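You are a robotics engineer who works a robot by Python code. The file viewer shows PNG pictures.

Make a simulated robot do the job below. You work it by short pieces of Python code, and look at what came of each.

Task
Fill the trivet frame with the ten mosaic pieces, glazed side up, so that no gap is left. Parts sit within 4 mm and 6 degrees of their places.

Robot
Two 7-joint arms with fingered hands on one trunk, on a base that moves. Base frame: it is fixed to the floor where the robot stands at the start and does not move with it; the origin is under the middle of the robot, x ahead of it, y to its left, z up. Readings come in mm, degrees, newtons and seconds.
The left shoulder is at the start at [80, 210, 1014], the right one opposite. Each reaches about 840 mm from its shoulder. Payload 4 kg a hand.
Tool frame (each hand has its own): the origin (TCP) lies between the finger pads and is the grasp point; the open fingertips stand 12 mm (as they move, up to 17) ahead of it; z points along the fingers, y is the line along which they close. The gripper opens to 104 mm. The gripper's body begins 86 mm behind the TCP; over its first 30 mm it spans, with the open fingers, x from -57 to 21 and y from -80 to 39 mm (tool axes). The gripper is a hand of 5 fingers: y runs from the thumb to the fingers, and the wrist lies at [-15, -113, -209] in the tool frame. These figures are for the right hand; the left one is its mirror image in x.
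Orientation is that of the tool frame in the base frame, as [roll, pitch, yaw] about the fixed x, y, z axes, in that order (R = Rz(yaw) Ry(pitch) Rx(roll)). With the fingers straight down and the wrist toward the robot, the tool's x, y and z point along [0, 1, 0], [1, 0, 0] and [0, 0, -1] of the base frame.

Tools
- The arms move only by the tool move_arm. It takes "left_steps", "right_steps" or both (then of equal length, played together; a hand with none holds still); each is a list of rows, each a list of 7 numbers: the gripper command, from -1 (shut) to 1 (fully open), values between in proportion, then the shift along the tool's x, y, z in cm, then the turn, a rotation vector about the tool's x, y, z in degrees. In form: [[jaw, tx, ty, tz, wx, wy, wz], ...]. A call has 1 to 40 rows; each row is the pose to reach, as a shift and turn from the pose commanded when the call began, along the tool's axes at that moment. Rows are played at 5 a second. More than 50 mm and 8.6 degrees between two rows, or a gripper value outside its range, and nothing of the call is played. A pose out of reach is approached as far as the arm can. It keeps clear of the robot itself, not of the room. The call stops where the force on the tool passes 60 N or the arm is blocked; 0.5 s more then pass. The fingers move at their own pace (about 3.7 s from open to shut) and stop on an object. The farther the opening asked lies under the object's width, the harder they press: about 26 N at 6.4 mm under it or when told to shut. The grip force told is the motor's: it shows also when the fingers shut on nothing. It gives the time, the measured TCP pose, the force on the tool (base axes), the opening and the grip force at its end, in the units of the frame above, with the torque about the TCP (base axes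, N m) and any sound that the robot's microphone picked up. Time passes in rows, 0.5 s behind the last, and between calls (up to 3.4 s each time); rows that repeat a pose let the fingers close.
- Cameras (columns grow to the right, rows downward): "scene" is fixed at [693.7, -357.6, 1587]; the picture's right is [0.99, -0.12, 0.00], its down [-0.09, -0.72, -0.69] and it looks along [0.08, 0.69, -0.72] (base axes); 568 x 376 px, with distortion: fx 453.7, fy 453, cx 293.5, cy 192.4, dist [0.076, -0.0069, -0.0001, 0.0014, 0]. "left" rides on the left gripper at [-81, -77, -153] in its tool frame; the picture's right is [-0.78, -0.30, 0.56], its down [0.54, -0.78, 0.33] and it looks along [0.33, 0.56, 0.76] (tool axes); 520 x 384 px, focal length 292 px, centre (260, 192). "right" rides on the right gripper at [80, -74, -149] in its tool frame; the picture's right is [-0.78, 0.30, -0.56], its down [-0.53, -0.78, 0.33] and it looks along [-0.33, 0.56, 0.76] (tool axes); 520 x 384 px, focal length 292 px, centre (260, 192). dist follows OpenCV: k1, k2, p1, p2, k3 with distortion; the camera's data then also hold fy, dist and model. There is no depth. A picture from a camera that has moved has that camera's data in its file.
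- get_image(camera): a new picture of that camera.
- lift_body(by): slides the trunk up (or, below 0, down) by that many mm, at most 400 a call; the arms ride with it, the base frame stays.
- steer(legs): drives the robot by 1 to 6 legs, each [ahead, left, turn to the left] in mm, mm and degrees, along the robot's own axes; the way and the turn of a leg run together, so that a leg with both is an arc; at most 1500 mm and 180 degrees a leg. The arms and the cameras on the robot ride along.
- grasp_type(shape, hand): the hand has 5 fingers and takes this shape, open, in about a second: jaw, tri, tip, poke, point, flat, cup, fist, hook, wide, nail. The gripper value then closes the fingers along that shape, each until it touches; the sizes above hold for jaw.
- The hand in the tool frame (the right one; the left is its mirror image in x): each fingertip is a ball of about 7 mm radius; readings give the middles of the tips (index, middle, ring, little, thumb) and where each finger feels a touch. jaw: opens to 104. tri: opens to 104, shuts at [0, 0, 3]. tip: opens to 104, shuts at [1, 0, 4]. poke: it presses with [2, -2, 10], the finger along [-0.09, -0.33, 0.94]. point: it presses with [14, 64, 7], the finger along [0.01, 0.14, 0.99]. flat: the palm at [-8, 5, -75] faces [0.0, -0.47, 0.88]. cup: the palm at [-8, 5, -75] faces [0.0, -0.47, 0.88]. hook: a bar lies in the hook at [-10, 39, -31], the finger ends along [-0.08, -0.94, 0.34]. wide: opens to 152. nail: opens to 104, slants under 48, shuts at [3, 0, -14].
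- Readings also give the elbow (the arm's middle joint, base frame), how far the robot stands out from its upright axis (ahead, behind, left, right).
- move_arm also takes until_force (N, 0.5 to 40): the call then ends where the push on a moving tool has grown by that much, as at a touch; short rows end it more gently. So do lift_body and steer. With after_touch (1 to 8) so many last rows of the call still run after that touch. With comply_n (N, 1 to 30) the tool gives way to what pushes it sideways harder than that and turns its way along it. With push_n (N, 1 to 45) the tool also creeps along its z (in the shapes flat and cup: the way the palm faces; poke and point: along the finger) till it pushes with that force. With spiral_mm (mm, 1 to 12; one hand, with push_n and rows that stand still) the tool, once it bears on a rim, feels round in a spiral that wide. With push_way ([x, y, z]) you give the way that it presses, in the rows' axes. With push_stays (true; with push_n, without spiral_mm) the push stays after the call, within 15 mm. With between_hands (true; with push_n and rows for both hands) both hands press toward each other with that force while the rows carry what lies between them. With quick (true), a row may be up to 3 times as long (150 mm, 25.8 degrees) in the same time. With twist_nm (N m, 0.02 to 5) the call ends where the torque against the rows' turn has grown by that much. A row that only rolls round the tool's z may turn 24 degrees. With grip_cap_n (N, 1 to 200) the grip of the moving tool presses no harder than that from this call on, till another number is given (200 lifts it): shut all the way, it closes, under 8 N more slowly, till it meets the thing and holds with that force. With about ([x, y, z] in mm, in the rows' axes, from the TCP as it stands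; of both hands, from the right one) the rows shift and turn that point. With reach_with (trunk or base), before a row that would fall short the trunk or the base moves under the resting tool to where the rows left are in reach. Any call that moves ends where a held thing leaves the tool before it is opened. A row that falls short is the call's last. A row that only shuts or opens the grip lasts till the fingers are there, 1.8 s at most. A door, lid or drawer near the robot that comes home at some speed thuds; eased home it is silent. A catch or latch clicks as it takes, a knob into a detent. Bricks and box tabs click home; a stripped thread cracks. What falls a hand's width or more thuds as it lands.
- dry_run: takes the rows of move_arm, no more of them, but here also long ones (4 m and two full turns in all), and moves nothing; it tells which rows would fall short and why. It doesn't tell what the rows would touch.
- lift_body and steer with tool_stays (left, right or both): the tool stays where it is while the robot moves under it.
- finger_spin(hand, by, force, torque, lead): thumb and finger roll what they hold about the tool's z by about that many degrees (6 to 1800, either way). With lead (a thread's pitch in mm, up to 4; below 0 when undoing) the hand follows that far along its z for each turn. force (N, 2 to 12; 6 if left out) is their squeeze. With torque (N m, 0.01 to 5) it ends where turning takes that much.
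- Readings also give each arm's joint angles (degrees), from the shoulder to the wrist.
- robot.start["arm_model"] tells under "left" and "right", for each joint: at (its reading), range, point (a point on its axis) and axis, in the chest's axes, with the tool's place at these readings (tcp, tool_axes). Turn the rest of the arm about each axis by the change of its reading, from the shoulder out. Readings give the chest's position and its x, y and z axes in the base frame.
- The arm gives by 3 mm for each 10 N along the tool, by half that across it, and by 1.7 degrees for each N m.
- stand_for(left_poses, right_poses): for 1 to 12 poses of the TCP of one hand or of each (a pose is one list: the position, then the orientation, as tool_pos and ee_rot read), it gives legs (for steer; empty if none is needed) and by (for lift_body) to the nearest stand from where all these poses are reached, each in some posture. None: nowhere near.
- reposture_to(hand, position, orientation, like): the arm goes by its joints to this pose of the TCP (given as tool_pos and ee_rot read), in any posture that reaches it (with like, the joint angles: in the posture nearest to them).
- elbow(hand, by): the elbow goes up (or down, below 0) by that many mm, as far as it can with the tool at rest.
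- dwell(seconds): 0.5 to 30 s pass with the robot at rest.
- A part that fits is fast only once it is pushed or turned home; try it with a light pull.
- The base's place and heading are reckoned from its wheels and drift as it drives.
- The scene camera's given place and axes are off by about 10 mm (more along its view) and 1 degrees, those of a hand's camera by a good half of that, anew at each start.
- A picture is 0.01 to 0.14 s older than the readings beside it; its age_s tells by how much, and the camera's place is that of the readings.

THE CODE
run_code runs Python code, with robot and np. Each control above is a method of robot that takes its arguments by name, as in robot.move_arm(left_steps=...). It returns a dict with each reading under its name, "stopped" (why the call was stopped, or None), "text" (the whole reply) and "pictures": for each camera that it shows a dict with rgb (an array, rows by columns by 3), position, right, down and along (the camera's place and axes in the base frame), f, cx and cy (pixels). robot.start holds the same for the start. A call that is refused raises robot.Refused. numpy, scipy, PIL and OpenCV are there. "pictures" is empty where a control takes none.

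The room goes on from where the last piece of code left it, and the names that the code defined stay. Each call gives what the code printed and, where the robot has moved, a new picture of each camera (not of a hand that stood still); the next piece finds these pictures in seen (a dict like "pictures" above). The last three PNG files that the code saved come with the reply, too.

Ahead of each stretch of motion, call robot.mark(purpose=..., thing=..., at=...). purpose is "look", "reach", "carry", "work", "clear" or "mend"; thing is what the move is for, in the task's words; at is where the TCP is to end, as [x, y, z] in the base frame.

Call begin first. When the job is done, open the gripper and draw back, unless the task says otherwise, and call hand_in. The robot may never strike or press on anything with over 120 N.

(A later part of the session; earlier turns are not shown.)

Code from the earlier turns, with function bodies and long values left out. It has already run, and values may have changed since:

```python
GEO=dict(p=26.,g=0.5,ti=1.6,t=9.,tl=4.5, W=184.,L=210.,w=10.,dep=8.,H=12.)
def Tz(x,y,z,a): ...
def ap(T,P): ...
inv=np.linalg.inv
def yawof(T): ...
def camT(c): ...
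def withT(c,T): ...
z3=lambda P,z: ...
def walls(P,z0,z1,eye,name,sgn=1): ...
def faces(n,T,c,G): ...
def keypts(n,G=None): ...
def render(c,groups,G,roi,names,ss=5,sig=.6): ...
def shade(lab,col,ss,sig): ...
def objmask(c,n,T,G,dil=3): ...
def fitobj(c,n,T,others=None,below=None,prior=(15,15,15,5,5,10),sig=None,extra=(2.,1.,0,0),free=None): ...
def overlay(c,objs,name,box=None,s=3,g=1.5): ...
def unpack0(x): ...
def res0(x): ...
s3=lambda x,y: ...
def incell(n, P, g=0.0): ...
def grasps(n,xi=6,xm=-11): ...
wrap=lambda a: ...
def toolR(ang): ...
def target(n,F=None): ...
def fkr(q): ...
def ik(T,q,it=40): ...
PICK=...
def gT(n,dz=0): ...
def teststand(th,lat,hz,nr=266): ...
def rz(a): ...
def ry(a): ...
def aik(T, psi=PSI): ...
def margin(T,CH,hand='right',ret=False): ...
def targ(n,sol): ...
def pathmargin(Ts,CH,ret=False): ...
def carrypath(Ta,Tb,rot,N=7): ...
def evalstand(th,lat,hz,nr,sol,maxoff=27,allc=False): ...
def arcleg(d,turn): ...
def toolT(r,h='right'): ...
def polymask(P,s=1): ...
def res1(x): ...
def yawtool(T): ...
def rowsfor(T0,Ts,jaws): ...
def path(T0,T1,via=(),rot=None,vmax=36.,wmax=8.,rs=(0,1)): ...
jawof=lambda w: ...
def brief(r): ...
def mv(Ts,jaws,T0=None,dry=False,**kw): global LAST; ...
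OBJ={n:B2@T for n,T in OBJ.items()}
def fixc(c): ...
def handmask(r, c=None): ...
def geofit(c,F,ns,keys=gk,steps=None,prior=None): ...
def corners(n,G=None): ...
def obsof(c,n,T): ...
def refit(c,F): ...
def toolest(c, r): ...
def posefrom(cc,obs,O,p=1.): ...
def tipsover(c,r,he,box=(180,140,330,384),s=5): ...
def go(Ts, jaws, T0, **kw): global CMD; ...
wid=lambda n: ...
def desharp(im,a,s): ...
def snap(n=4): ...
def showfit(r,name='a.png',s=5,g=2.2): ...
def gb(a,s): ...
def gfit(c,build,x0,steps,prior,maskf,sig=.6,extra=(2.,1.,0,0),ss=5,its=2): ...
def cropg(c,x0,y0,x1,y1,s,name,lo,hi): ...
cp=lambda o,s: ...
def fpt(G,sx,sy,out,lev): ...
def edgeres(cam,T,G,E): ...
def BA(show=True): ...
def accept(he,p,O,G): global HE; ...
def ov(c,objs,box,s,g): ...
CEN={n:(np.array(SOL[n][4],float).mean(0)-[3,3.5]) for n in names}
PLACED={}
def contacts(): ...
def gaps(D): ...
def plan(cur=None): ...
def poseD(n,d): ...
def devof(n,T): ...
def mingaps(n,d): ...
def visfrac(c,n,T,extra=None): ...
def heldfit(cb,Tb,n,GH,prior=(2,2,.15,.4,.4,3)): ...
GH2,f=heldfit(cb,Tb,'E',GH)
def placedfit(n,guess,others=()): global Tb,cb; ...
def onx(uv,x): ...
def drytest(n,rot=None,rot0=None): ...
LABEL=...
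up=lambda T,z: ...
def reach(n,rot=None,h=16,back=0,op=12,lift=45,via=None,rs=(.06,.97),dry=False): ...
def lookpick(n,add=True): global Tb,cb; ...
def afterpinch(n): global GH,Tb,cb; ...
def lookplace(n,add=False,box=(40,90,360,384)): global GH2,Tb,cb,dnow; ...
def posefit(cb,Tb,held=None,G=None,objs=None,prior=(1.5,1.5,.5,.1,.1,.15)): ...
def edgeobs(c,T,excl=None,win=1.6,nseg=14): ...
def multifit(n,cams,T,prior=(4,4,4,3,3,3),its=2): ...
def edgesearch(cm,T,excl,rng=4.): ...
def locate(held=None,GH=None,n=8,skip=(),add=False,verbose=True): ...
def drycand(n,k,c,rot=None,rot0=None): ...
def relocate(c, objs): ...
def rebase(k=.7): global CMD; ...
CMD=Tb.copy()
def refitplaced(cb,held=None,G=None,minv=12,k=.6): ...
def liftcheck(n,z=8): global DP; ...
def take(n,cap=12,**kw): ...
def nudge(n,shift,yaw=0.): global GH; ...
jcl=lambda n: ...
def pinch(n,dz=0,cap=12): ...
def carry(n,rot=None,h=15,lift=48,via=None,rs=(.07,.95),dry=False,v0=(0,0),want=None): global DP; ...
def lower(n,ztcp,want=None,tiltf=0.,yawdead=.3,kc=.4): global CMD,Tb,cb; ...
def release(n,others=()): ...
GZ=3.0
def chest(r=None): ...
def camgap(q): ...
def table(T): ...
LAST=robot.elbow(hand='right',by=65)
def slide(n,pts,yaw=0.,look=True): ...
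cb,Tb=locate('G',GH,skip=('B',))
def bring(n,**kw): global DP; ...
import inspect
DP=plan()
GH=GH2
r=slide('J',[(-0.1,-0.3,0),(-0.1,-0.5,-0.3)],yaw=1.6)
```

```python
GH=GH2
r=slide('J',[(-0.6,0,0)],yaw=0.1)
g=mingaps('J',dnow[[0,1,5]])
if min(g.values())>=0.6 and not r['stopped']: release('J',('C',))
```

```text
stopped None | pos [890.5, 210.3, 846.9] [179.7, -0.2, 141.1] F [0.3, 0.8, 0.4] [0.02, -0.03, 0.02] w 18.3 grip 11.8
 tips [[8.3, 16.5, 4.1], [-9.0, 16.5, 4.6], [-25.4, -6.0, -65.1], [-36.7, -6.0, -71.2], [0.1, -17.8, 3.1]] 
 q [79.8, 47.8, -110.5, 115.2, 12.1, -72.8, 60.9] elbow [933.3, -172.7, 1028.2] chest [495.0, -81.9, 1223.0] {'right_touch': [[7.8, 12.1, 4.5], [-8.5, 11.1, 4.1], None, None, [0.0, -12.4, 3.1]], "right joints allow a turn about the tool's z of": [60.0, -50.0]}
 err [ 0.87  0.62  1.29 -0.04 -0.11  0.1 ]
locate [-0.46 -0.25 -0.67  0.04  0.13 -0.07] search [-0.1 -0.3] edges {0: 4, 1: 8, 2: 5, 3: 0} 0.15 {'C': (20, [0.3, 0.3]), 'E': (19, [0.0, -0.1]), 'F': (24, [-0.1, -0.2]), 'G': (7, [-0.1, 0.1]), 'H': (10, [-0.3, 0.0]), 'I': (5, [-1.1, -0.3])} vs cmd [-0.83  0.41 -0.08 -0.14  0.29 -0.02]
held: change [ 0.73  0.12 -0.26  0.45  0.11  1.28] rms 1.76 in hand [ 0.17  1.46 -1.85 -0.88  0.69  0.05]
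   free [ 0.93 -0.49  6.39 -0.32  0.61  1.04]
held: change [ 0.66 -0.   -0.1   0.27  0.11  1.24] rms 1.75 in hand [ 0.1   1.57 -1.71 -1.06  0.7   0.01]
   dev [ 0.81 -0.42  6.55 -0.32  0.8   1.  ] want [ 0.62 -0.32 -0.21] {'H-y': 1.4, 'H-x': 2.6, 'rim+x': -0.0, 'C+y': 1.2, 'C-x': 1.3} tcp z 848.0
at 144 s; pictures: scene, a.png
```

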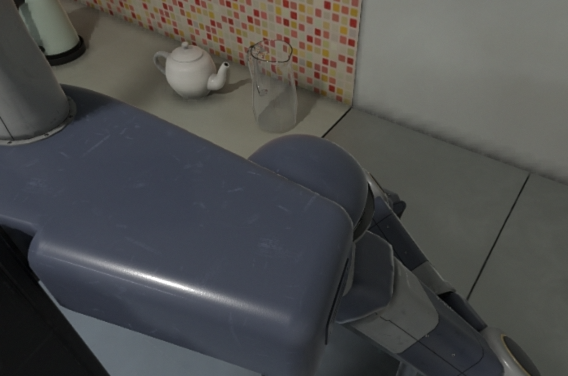

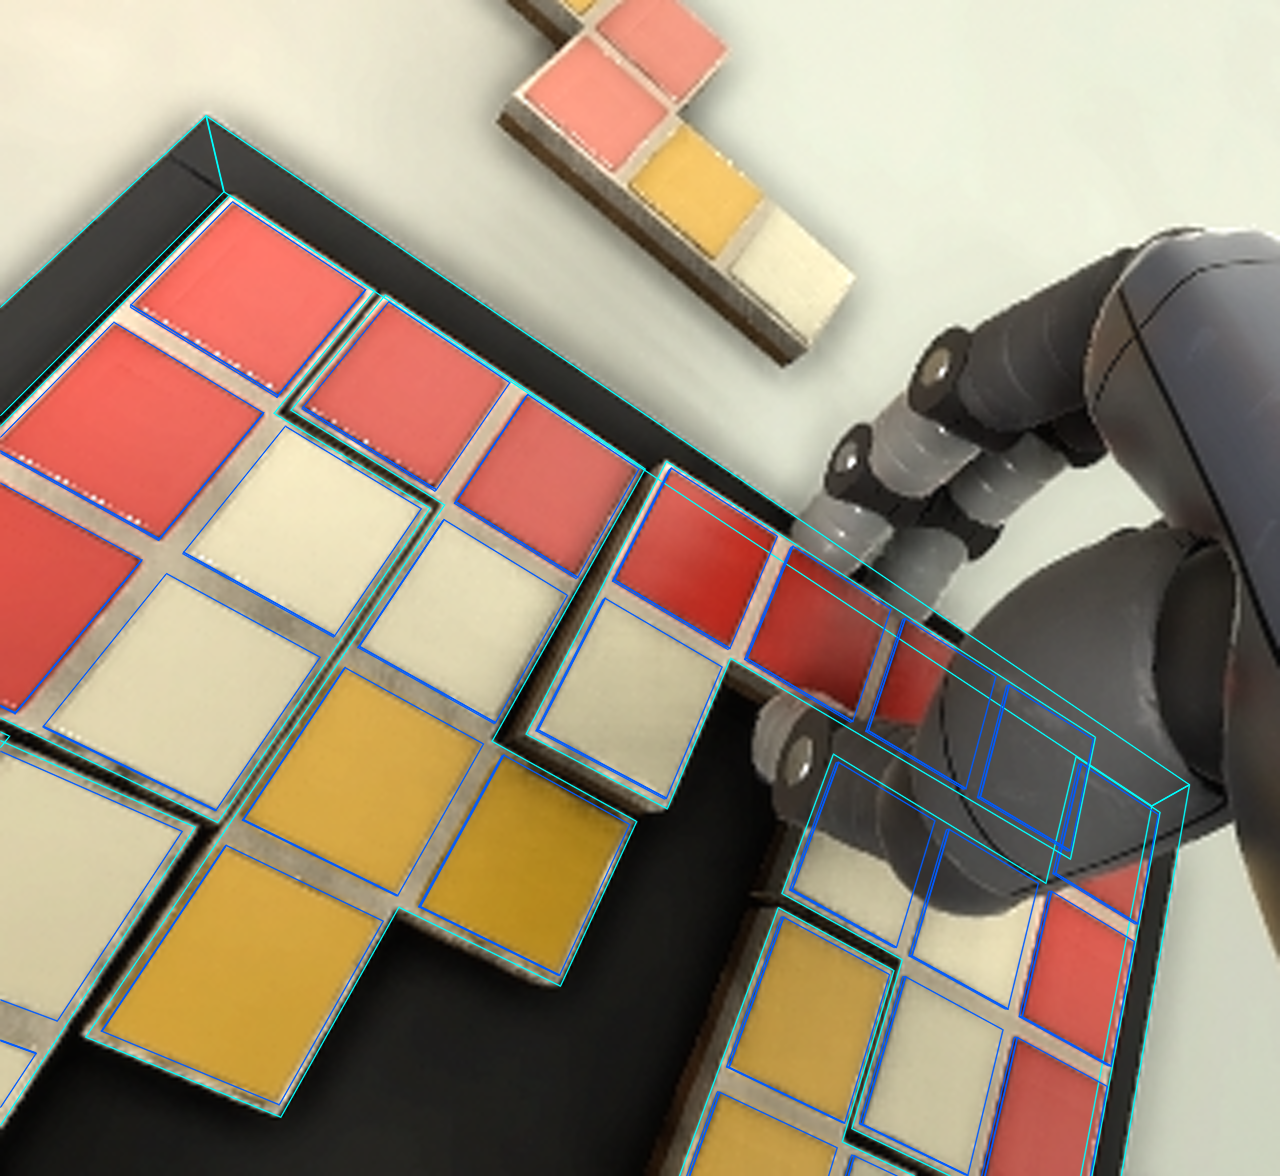

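```python
GH=GH2
r=slide('J',[(-0.6,0.1,-0.1)],yaw=-0.7)
g=mingaps('J',dnow[[0,1,5]])
if g['rim+x']>=0.5 and min(g.values())>=0.1 and not r['stopped']: release('J',('C','H'))
```

```text
stopped None | pos [890.1, 209.7, 846.8] [179.7, -0.3, 140.5] F [0.3, -1.1, 0.4] [0.0, -0.03, -0.02] w 18.5 grip 12.4
 tips [[7.3, 14.6, 3.9], [-9.0, 16.5, 4.6], [-25.4, -6.0, -65.1], [-36.7, -6.0, -71.2], [0.1, -17.8, 3.1]] 
 q [79.8, 47.5, -110.5, 115.3, 11.6, -73.3, 61.4] elbow [935.9, -174.1, 1026.3] chest [494.9, -81.9, 1223.0] {'right_touch': [[7.5, 11.3, 6.6], [-8.5, 11.3, 4.4], None, None, [0.0, -13.0, 3.6]], "right joints allow a turn about the tool's z of": [50.0, -50.0]}
 err [ 0.61  0.06  1.13 -0.04 -0.02 -0.12]
locate [-0.42 -0.14 -0.68  0.06  0.12 -0.11] search [ 0.1 -0.5] edges {0: 4, 1: 8, 2: 5, 3: 0} 0.18 {'C': (22, [0.3, 0.4]), 'E': (19, [0.1, -0.2]), 'F': (24, [-0.3, -0.2]), 'G': (6, [-0.1, 0.0]), 'H': (10, [-0.4, 0.1]), 'I': (5, [-1.2, -0.1])} vs cmd [-0.83  0.21 -0.1  -0.14  0.29 -0.2 ]
held: change [ 0.01 -0.08  0.12  0.01  0.03 -0.01] rms 1.77 in hand [ 0.11  1.65 -1.6  -1.05  0.67  0.  ]
   free [-0.08 -0.37  6.58 -0.3   0.78  0.47]
held: change [ 0.06  0.05 -0.11  0.04 -0.07  0.03] rms 1.76 in hand [ 0.16  1.52 -1.82 -1.02  0.77  0.04]
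   dev [ 0.04 -0.43  6.35 -0.4   0.75  0.51] want [ 0.62 -0.32 -0.21] {'H-y': 1.5, 'H-x': 1.8, 'rim+x': 1.2, 'C+y': 1.3, 'C-x': 0.9} tcp z 847.9
stopped None | pos [890.9, 210.7, 847.1] [179.7, -0.1, 140.6] F [-0.8, -0.8, 0.6] [0.01, 0.01, 0.02] w 30.8 grip 0.2
 tips [[8.5, 22.6, 3.9], [-8.5, 22.2, 3.8], [-25.4, -7.2, -58.4], [-37.3, -8.3, -64.1], [-1.0, -24.2, 3.3]] 
 q [79.7, 47.5, -110.5, 115.2, 11.7, -73.4, 61.3] elbow [933.6, -169.5, 1023.7] chest [495.0, -81.9, 1223.0] {'left_mean force': [-0.42, -0.08, 0.19], 'right_mean force': [-0.18, -0.18, 1.09], "right joints allow a turn about the tool's z of": [50.0, -50.0]}
 err [ 0.64  1.56  0.86 -0.04 -0.22 -0.03]
locate [-0.35 -0.72 -0.5   0.07  0.12 -0.04] search [ 0.1 -0.3] edges {0: 4, 1: 8, 2: 5, 3: 0} 0.09 {'C': (19, [0.4, 0.4]), 'E': (19, [0.0, -0.2]), 'F': (24, [-0.3, -0.2]), 'G': (6, [-0.1, 0.2]), 'H': (9, [-0.2, 0.1]), 'I': (5, [-1.0, -0.3])} vs cmd [-0.73  0.37  0.09 -0.1   0.16 -0.19]
J free fit [ 0.37 -1.16 -1.41 -0.38 -0.66  0.01] 1.85 | flat fit [-0.27 -0.6   0.04] 1.69 {'H-y': 1.4, 'H-x': 1.4, 'rim+x': 2.0, 'C+y': 1.6, 'C-x': 1.0}
C free fit [-0.16  0.44  0.39  0.16 -0.43 -0.22] 2.22 | flat fit [-0.07  0.35 -0.33] 2.34 {'J-y': 1.9, 'rim+x': 1.6, 'E+y': 0.9, 'I+y': 2.1, 'J+x': 1.1, 'E-x': 1.5}
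H free fit [-0.13 -1.98 -1.27  0.53  0.08  0.05] 1.89 | flat fit [-0.31 -0.75  0.38] 1.56 {'G-x': 1.9, 'rim-y': 0.9, 'rim+x': 1.9, 'J+y': 1.1, 'G+y': 1.0, 'J+x': 1.3}
at 146 s; pictures: scene, right, a.png
```

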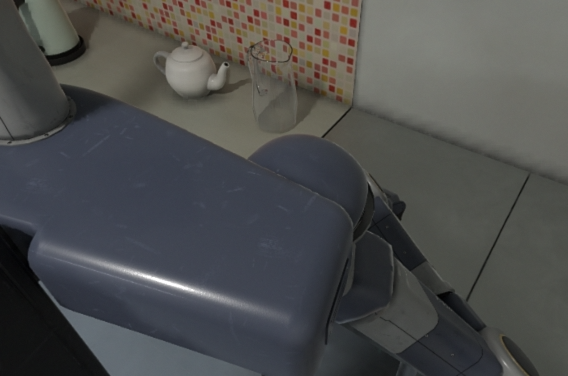

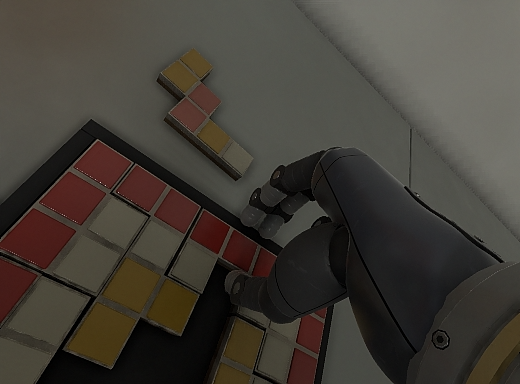

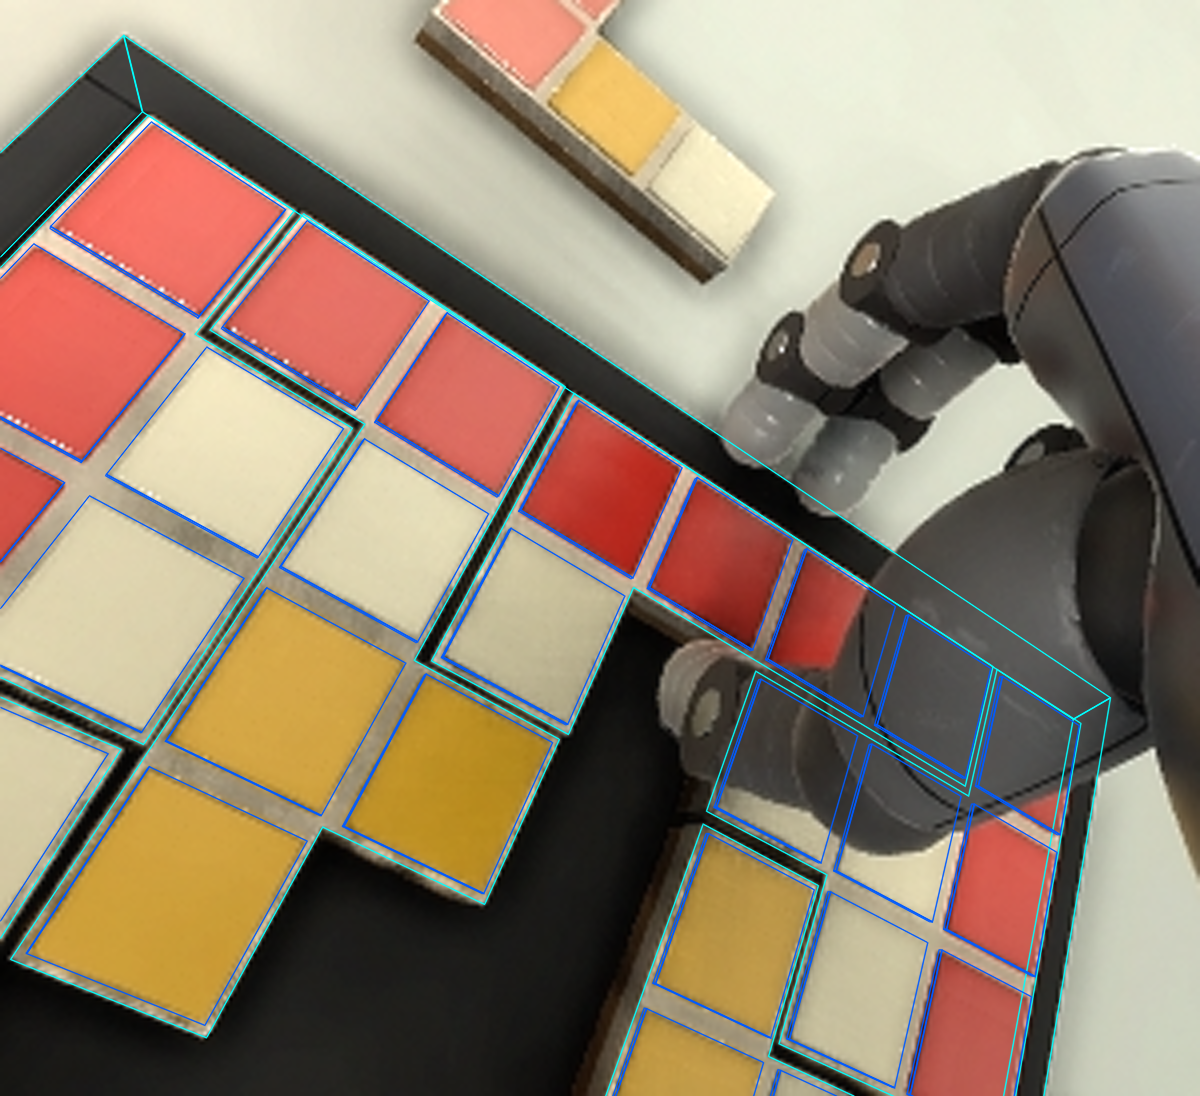

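```python
DP=plan(); print(PLACED); print(DP['F'],mingaps('F',DP['F']))
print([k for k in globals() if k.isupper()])
for k in ['CELLS','SH','SHAPES','cells']:
    if k in globals():
        try: print(k,globals()[k]['F'])
        except Exception as e: print(k,e)
drycand('F',1,(.85,.5)); drycand('F',0,(0,-1.2)); drycand('F',3,(.85,.5)); drycand('F',2,(0,-1.2))
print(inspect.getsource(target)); print(CEN['F'])
```

```text
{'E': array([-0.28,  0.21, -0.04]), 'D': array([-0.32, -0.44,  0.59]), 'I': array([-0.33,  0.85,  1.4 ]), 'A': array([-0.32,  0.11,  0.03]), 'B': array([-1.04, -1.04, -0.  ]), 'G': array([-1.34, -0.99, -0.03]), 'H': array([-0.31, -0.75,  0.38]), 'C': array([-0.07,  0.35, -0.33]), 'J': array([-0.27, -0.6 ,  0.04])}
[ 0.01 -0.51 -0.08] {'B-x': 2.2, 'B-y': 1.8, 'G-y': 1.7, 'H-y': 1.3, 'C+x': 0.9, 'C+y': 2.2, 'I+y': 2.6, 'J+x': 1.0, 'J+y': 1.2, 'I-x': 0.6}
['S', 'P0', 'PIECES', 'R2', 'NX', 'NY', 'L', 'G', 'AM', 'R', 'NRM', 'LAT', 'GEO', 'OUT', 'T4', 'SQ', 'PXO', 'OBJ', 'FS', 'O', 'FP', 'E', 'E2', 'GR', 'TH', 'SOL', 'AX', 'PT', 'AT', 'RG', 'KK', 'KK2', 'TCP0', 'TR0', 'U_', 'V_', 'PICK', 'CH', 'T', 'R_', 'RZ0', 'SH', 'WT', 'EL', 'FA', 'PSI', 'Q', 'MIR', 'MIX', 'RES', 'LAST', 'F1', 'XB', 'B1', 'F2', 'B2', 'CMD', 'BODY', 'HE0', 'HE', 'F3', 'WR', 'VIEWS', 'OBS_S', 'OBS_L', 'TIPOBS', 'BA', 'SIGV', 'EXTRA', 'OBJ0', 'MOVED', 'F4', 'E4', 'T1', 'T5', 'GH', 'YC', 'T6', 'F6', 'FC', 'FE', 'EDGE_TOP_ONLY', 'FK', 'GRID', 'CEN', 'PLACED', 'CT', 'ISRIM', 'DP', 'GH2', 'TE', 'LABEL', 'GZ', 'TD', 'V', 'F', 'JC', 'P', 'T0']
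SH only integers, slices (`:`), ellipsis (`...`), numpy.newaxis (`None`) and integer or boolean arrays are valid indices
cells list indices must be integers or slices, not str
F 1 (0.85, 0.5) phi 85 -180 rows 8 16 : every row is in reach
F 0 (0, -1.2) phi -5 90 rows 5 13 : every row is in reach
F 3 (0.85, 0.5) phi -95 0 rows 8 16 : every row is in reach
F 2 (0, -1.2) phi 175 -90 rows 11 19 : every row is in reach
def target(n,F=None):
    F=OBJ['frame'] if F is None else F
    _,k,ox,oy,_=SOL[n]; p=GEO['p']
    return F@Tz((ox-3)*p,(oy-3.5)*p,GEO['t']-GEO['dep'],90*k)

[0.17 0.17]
at 146 s; pictures: scene
```

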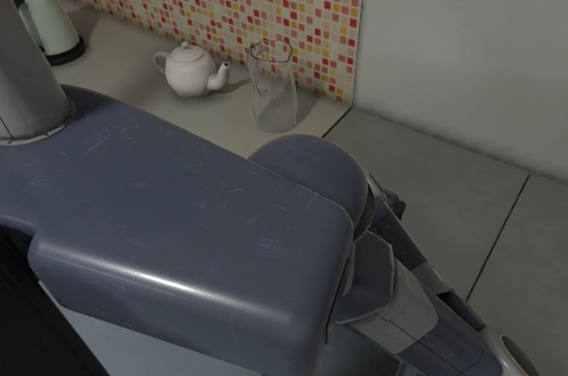

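```python
Ff=OBJ['frame']; p=GEO['p']; print(GEO)
for i,t in enumerate(LAST['right_fingertips']):
    w=Tb@np.r_[t,1]; print(i,(inv(Ff)@w)[:2].round(1),w[2].round(1))
print('J near edge x',2.5*p+GEO['g']+PLACED['J'][0],'J foot edge y',0+GEO['g']+PLACED['J'][1],'H edge y',-p-GEO['g']+PLACED['H'][1])
```

```text
{'p': np.float64(25.178237203437746), 'g': np.float64(0.6190824853436938), 'ti': np.float64(1.67751383125388), 't': np.float64(10.584313459101862), 'tl': np.float64(5.741490791493934), 'W': np.float64(178.5876046172519), 'L': np.float64(204.00657224173855), 'w': np.float64(9.229960653444765), 'dep': 6.7, 'H': np.float64(10.624727432271147), 'tr': np.float64(0.7788457073678728), 'gl': np.float64(0.0)}
0 [99.8 -9. ] 844.0
1 [ 99.6 -26. ] 844.0
2 [ 70.  -43.4] 906.0
3 [ 69.  -55.4] 911.7
4 [ 53.1 -18.9] 844.4
J near edge x 63.29958272390268 J foot edge y 0.02112634417521253 H edge y -26.544065202009048
at 146 s; pictures: none, as the robot has not moved
```

```python
Ts=[Ff@Tz(a,b,0,0)@inv(Ff)@Tb for a,b in [(2.5,.3),(4.5,.6),(6.0,1.0)]]
robot.mark(purpose='work',thing=LABEL['J'],at=Ts[-1][:3,3].round().tolist())
r=go(Ts,jawof(wid('J')+7),Tb,until_force=3.)
placedfit('J',poseD('J',np.array([.7,-.4,0])),('C',))
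```

```text
stopped None | pos [892.8, 213.5, 848.1] [179.8, -0.1, 140.6] F [0.6, -0.4, 0.2] [0.0, -0.01, -0.02] w 30.9 grip 0.1
 tips [[8.5, 22.6, 3.9], [-9.2, 23.0, 3.8], [-24.3, -7.4, -55.6], [-36.2, -8.4, -61.2], [-1.0, -24.2, 3.3]] 
 q [78.7, 47.6, -109.2, 114.5, 12.3, -73.4, 60.9] elbow [935.5, -168.3, 1024.7] chest [495.0, -81.9, 1223.0] {"right joints allow a turn about the tool's z of": [60.0, -50.0]}
 err [-0.1  -1.24 -0.35  0.03 -0.1  -0.04]
locate [ 0.36 -0.52 -1.04 -0.04 -0.01 -0.11] search [ 0.3 -0.5] edges {0: 4, 1: 10, 2: 4, 3: 0} 0.14 {'C': (17, [-0.0, 0.6]), 'E': (19, [0.0, -0.2]), 'F': (24, [0.2, -0.1]), 'G': (5, [0.1, 0.1]), 'H': (13, [-0.2, -0.3]), 'I': (4, [-0.7, 0.1])} vs cmd [-0.75 -0.67 -0.63 -0.12  0.06 -0.3 ]
J free fit [ 0.39 -0.76 -0.92 -0.76  0.36  0.08] 1.74 | flat fit [-0.06 -0.36  0.16] 1.61 {'H-y': 1.4, 'H-x': 1.6, 'rim+x': 1.7, 'C+y': 1.6, 'C-x': 1.2}
C free fit [-0.07  0.51 -0.04  0.31 -0.35 -0.23] 2.05 | flat fit [-0.01  0.55 -0.29] 2.09 {'J-y': 1.9, 'rim+x': 1.6, 'E+y': 0.8, 'I+y': 2.0, 'J+x': 1.1, 'E-x': 1.6}
at 147 s; pictures: scene, right, a.png
```

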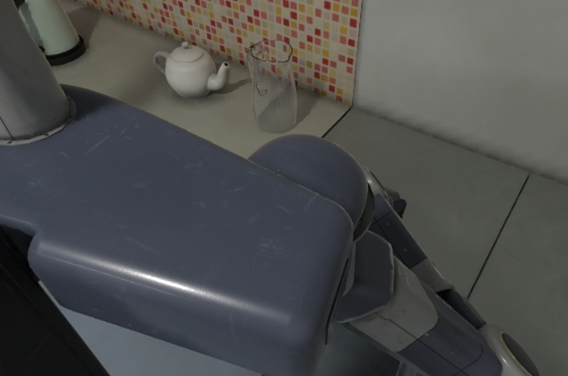

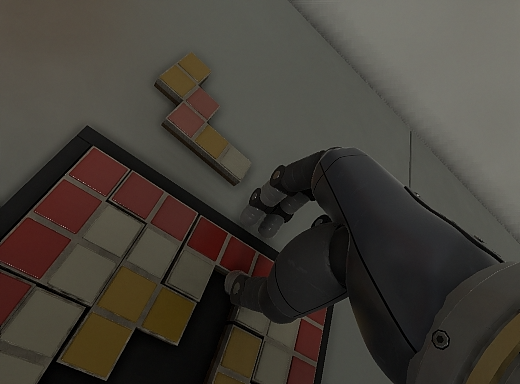

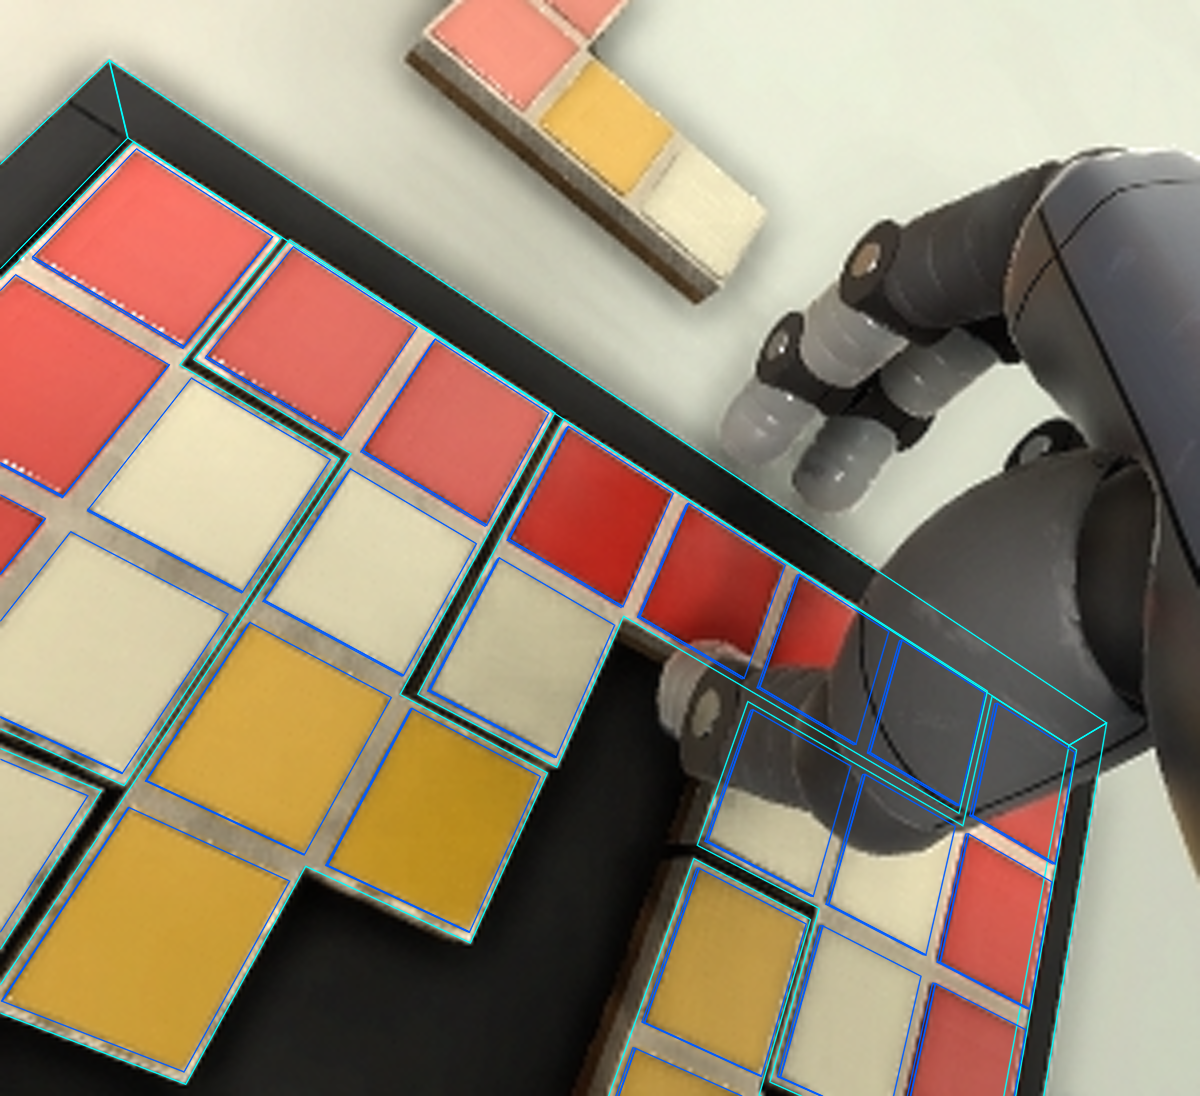

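```python
w=Tb@np.r_[LAST['right_fingertips'][4],1]; th=(inv(Ff)@w)[:2]; print(th,w[2])
gap=2.5*p+GEO['g']-0.2-th[0]-np.sqrt(49-(w[2]-.5-839.85)**2); print('gap',gap)
d=float(np.clip(gap+1.7,2,4.5))
Ts=[Ff@Tz(a,b,c,0)@inv(Ff)@Tb for a,b,c in [(d/2,.1,-.5),(d,.4,-.6)]]
robot.mark(purpose='work',thing=LABEL['J'],at=Ts[-1][:3,3].round().tolist())
r=go(Ts,jawof(wid('J')+7),Tb,until_force=3.)
placedfit('J',poseD('J',np.array([.8,-.3,0])),('C',))
```

```text
[ 58.07 -17.99] 845.0516544987386
gap 0.11220305426316912
stopped None | pos [894.8, 216.1, 847.9] [179.9, -0.2, 140.5] F [0.2, -0.7, 1.4] [-0.01, 0.02, 0.01] w 30.8 grip 0.0
 tips [[8.5, 22.6, 3.9], [-9.2, 23.0, 3.8], [-24.3, -7.4, -55.6], [-36.2, -8.4, -61.2], [-0.4, -25.9, 2.9]] 
 q [78.3, 47.5, -108.7, 114.0, 12.5, -73.3, 60.7] elbow [933.9, -163.1, 1026.0] chest [494.8, -82.1, 1223.0] {'right_touch': [None, None, None, None, [0.0, -18.5, 7.4]], "right joints allow a turn about the tool's z of": [60.0, -50.0]}
 err [-0.34  1.08 -0.04  0.15  0.11  0.16]
locate [ 0.1  -0.85 -0.15 -0.04  0.01 -0.04] search [ 0.1 -0.3] edges {0: 4, 1: 10, 2: 4, 3: 0} 0.13 {'C': (16, [-0.1, 0.2]), 'E': (19, [0.2, -0.1]), 'F': (24, [0.0, -0.1]), 'G': (4, [0.0, 0.3]), 'H': (12, [-0.1, -0.3]), 'I': (4, [-1.0, 0.3])} vs cmd [-0.94 -0.54 -0.84 -0.05  0.14 -0.2 ]
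J free fit [ 1.02 -0.23 -0.29 -0.15 -0.01 -0.04] 1.63 | flat fit [ 0.9  -0.12 -0.02] 1.59 {'H-y': 1.6, 'H-x': 2.4, 'rim+x': 0.9, 'C+y': 1.7, 'C-x': 2.2}
C free fit [-0.02  0.5   0.11  0.19 -0.44 -0.16] 2.06 | flat fit [ 0.05  0.5  -0.24] 2.12 {'J-y': 1.7, 'rim+x': 1.6, 'E+y': 0.8, 'I+y': 2.1, 'J+x': 2.2, 'E-x': 1.6}
at 148 s; pictures: scene, a.png
```

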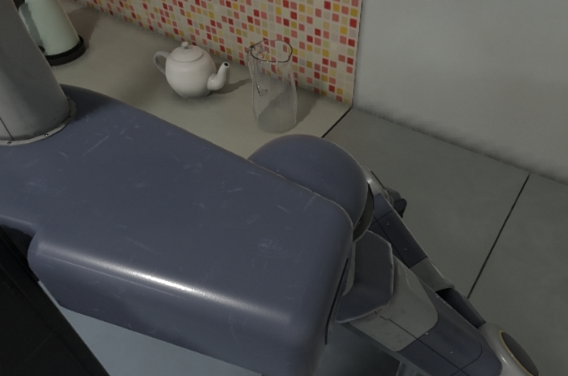

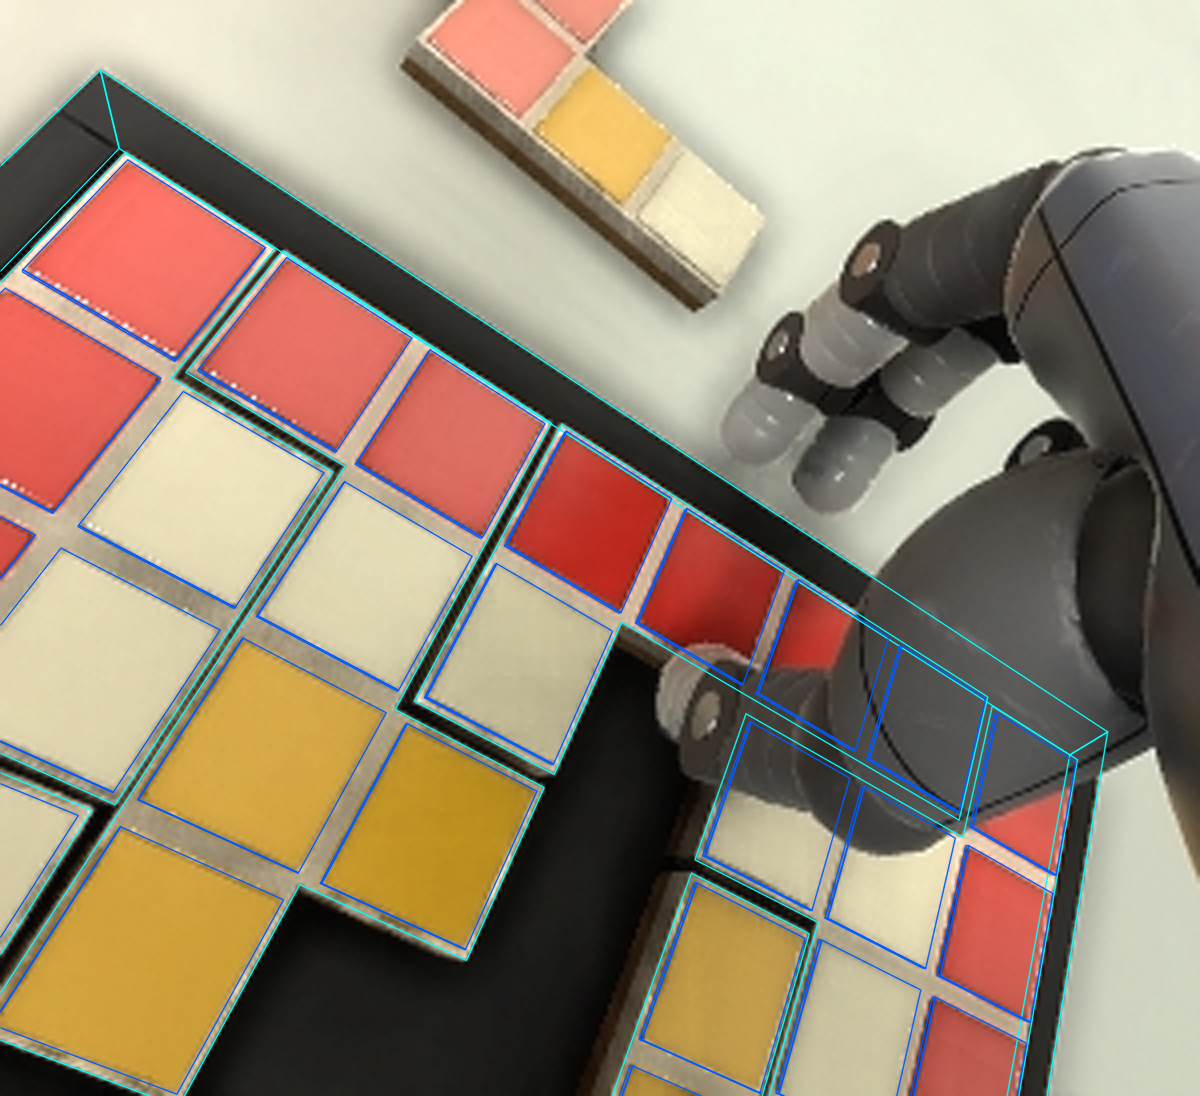

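```python
PICK['F']=(1,(1.0,.5),2)
Tq=inv(Ff)@target('F')@gT('F'); print((Tq[:2,3]/p).round(2),Tq[:3,:3].round(1))
r=reach('F',dry=True,lift=36)
Tp=OBJ['F']@gT('F',GZ); print(Tp[:3,3],(inv(Ff)@Tp)[:3,3])
```

```text
[-0.5  0.5] [[-0. -1. -0.]
 [-1.  0. -0.]
 [-0.  0. -1.]]
13 every row is in reach
right fingertips at the last pose, as now bent (base frame): [[861.0, 359.0, 846.0], [874.0, 372.0, 846.0], [906.0, 361.0, 906.0], [915.0, 368.0, 912.0], [901.0, 331.0, 847.0]]
[883.46 349.02 833.59] [180.02  77.29  -2.27]
at 148 s; pictures: scene
```

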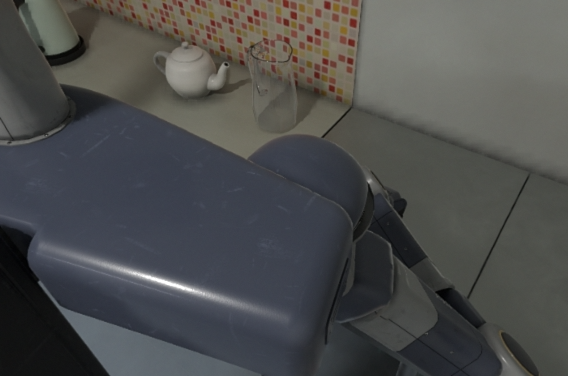

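```python
r=reach('F',lift=40); print(camgap(r['right_joint angles']))
if not r['stopped'] and camgap(r['right_joint angles'])>44: lookpick('F'); print(Tb[:3,3],CMD[:3,3])
```

```text
stopped None | pos [883.1, 348.1, 849.6] [179.6, 0.0, -135.1] F [0.3, -0.2, 0.3] [0.04, 0.02, 0.0] w 59.7 grip 0.1
 tips [[8.6, 37.3, 3.7], [-7.9, 36.9, 3.8], [-24.3, -7.4, -55.6], [-36.2, -8.4, -61.2], [0.1, -38.4, 2.3]] 
 q [45.5, 66.1, -90.0, 66.3, 99.5, -57.0, -58.5] elbow [983.8, -21.1, 1100.5] chest [495.4, -81.3, 1223.2] {"right joints allow a turn about the tool's z of": [220.0, -80.0]}
 err [ 0.91 -0.4  -0.01 -0.46  0.   -0.23]
115.02142203314507
locate [-0.5  -0.11 -1.08  0.05 -0.07  0.  ] search [-0.5 -0.1] edges {0: 0, 1: 8, 2: 7, 3: 0} 0.22 {'C': (10, [-0.0, -0.0]), 'E': (14, [-0.1, -0.1]), 'F': (21, [0.2, 0.1]), 'J': (4, [-0.2, 0.1])} vs cmd [ 0.2   0.66 -0.89 -0.48 -0.14 -0.2 ]
F seen off by [-0.2  -0.01 -0.03] 1.88
to go [ 0.04 -0.8  16.88  0.48  0.14  0.23]
[882.86 349.35 850.48] [883.46 349.02 849.59]
at 151 s; pictures: scene, right, a.png
```

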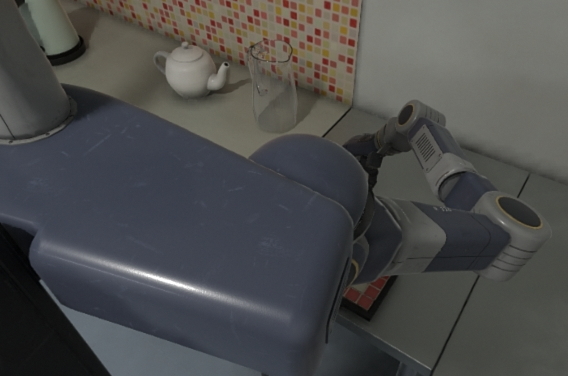

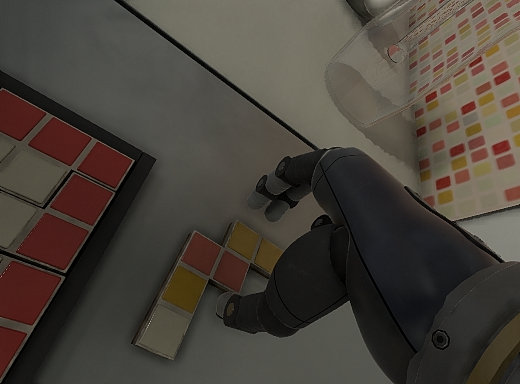

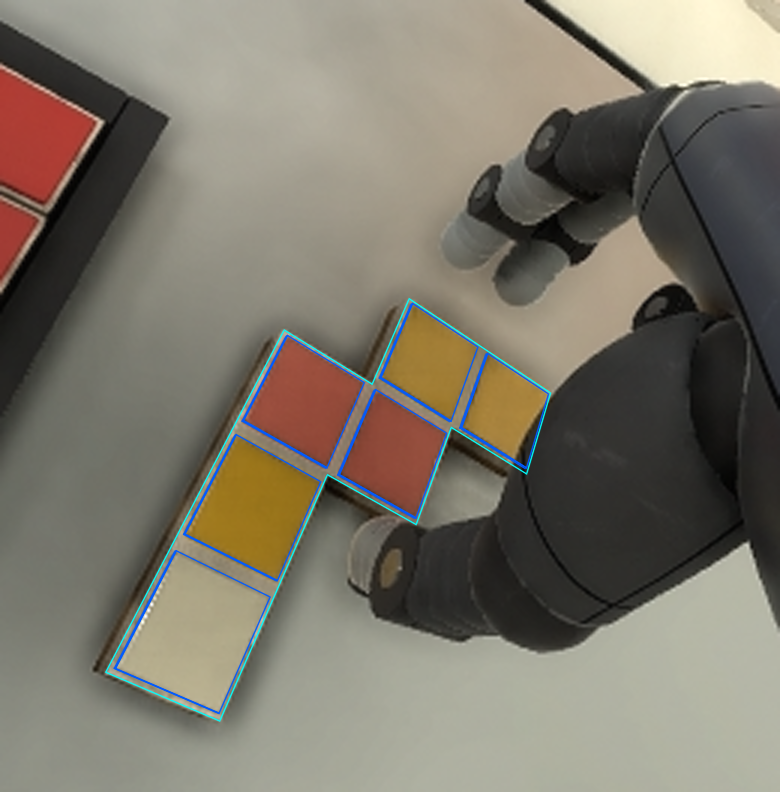

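```python
PICK['F']=(1,(1.05,.5),2)
rebase(.3); pinch('F',cap=12)
```

```text
stopped None | pos [883.3, 350.9, 834.4] [179.8, 0.2, -135.2] F [0.0, -0.6, 0.6] [-0.01, 0.01, -0.02] w 44.0 grip 12.1
 tips [[8.8, 28.5, 3.7], [-8.5, 29.3, 3.2], [-25.6, -6.7, -61.0], [-36.4, -7.3, -67.0], [0.1, -31.4, 3.2]] 
 q [44.7, 64.2, -90.0, 64.1, 98.9, -56.2, -60.4] elbow [977.2, -18.8, 1096.2] chest [495.3, -81.2, 1223.2] {'left_mean force': [0.04, 0.26, -0.13], 'right_mean force': [0.08, -0.28, 0.08], 'right_touch': [[8.5, 23.7, 3.8], [-9.5, 23.7, 2.4], None, None, [-0.2, -25.3, 3.6]], "right joints allow a turn about the tool's z of": [210.0, -70.0]}
 err [-0.14  0.47 -0.8   0.22 -0.06  0.07]
locate [ 0.13 -0.28 -0.   -0.    0.01  0.11] search [-0.5 -0.3] edges {0: 0, 1: 8, 2: 6, 3: 0} 0.28 {'C': (9, [-0.1, 0.1]), 'E': (14, [0.2, -0.3]), 'J': (4, [-0.2, 0.5])} vs cmd [-0.46  0.13 -0.45 -0.19 -0.13  0.07]
F shifted by [ 0.36 -0.17  0.18] 1.76
free [-0.18 -0.09  0.75  0.28 -0.66  0.05] in hand [-0.2   0.94 -3.45 -0.34 -0.17  0.16]
at 153 s; pictures: scene, right, a.png
```

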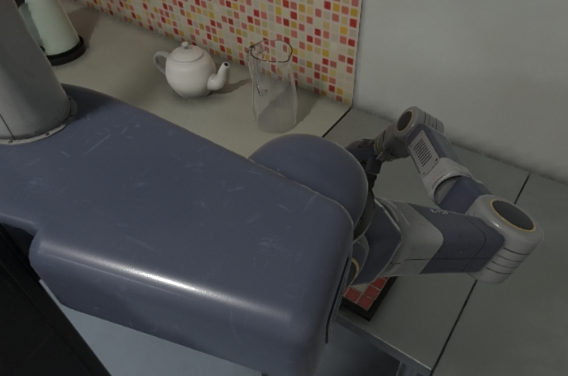

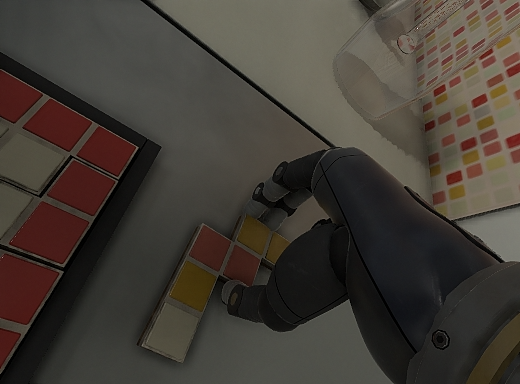

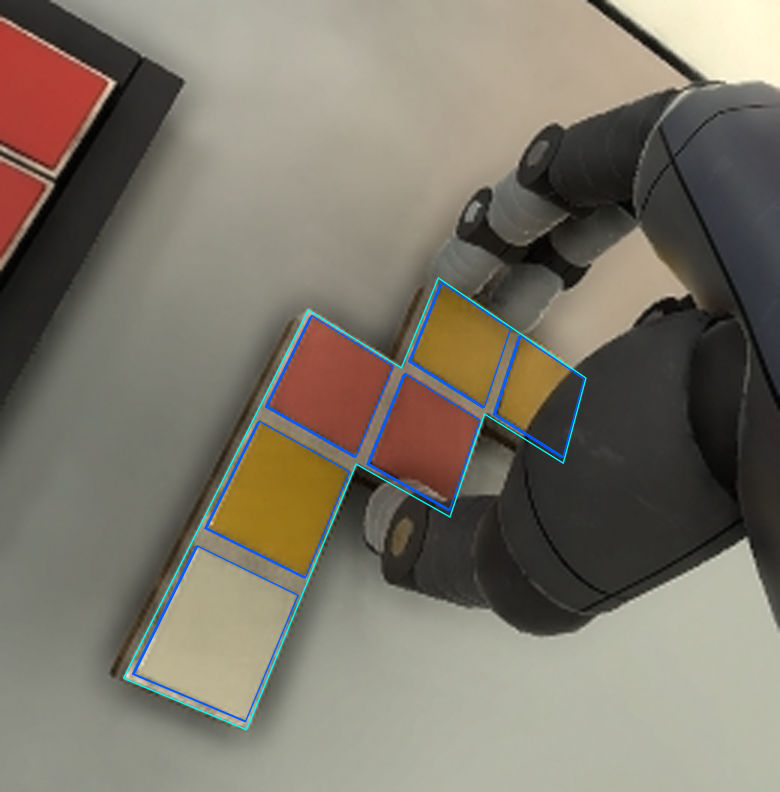

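```python
bring('F',h=16,rot=wrap(yawtool(target('F')@gT('F'))-yawtool(CMD)))
```

```text
17 every row is in reach
right fingertips at the last pose, as now bent (base frame): [[797.0, 132.0, 856.0], [783.0, 143.0, 857.0], [794.0, 181.0, 920.0], [786.0, 188.0, 927.0], [828.0, 183.0, 856.0]]
stopped None | pos [808.1, 159.3, 859.6] [179.7, 0.0, -40.0] F [-0.2, -0.2, -0.5] [0.0, 0.03, 0.01] w 44.1 grip 12.1
 tips [[7.4, 29.1, 4.3], [-8.5, 29.3, 3.2], [-25.7, -3.6, -65.4], [-36.9, -5.5, -70.0], [0.1, -31.4, 3.2]] 
 q [45.2, 69.2, -100.1, 86.0, 101.8, -98.0, -120.6] elbow [991.9, -14.7, 1124.0] chest [496.8, -81.1, 1223.0] {'right_touch': [[8.1, 24.2, 3.8], [-9.2, 24.2, 2.9], None, None, [-0.1, -24.6, 3.3]], "right joints allow a turn about the tool's z of": [290.0, -90.0]}
 err [ 0.14  0.5  -0.31  0.04  0.11  0.17]
camgap 79.76635433735608
locate [-0.36  0.79 -0.32  0.08 -0.03  0.06] search [-0.1  0.3] edges {0: 10, 1: 0, 2: 4, 3: 9} 0.18 {'A': (20, [0.1, 0.2]), 'B': (22, [0.0, 0.2]), 'C': (6, [0.3, -0.8]), 'E': (9, [-0.2, -0.3]), 'G': (20, [0.0, -0.2]), 'H': (20, [-0.3, -0.2]), 'I': (5, [0.2, -0.6]), 'J': (10, [0.1, 0.2])} vs cmd [-0.47  1.01 -0.87  0.1  -0.05  0.27]
held: change [-0.13 -0.19  0.6   0.41 -1.42  0.19] rms 1.66 in hand [-0.45  1.11 -2.48  0.07  1.25  0.35]
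   free [-0.67 -0.19 17.49  1.47  0.31  0.15]
held: change [-0.07 -0.18  0.46  0.75 -1.19  0.27] rms 1.67 in hand [-0.4   1.1  -2.54  0.42  1.02  0.43]
   dev [-0.67 -0.13 17.36  1.24  0.66  0.23] want [ 0.2  -0.44  0.23] {'B-x': 1.6, 'B-y': 2.0, 'G-y': 2.0, 'H-y': 2.0, 'C+x': 1.8, 'C+y': 1.8, 'I+y': 2.5, 'J+x': 2.7, 'J+y': 1.0, 'I-x': -0.1} tcp z 860.2
   A was [-0.32  0.11  0.03] seen [-0.29  0.01  0.18]
   B was [-1.04 -1.04 -0.  ] seen [-0.98 -1.13  0.08]
   G was [-1.34 -0.99 -0.03] seen [-1.31 -1.04  0.1 ]
   H was [-0.31 -0.75  0.38] seen [-0.32 -0.74  0.07]
[ 0.2  -0.45  0.24]
at 157 s; pictures: scene, right, a.png
```

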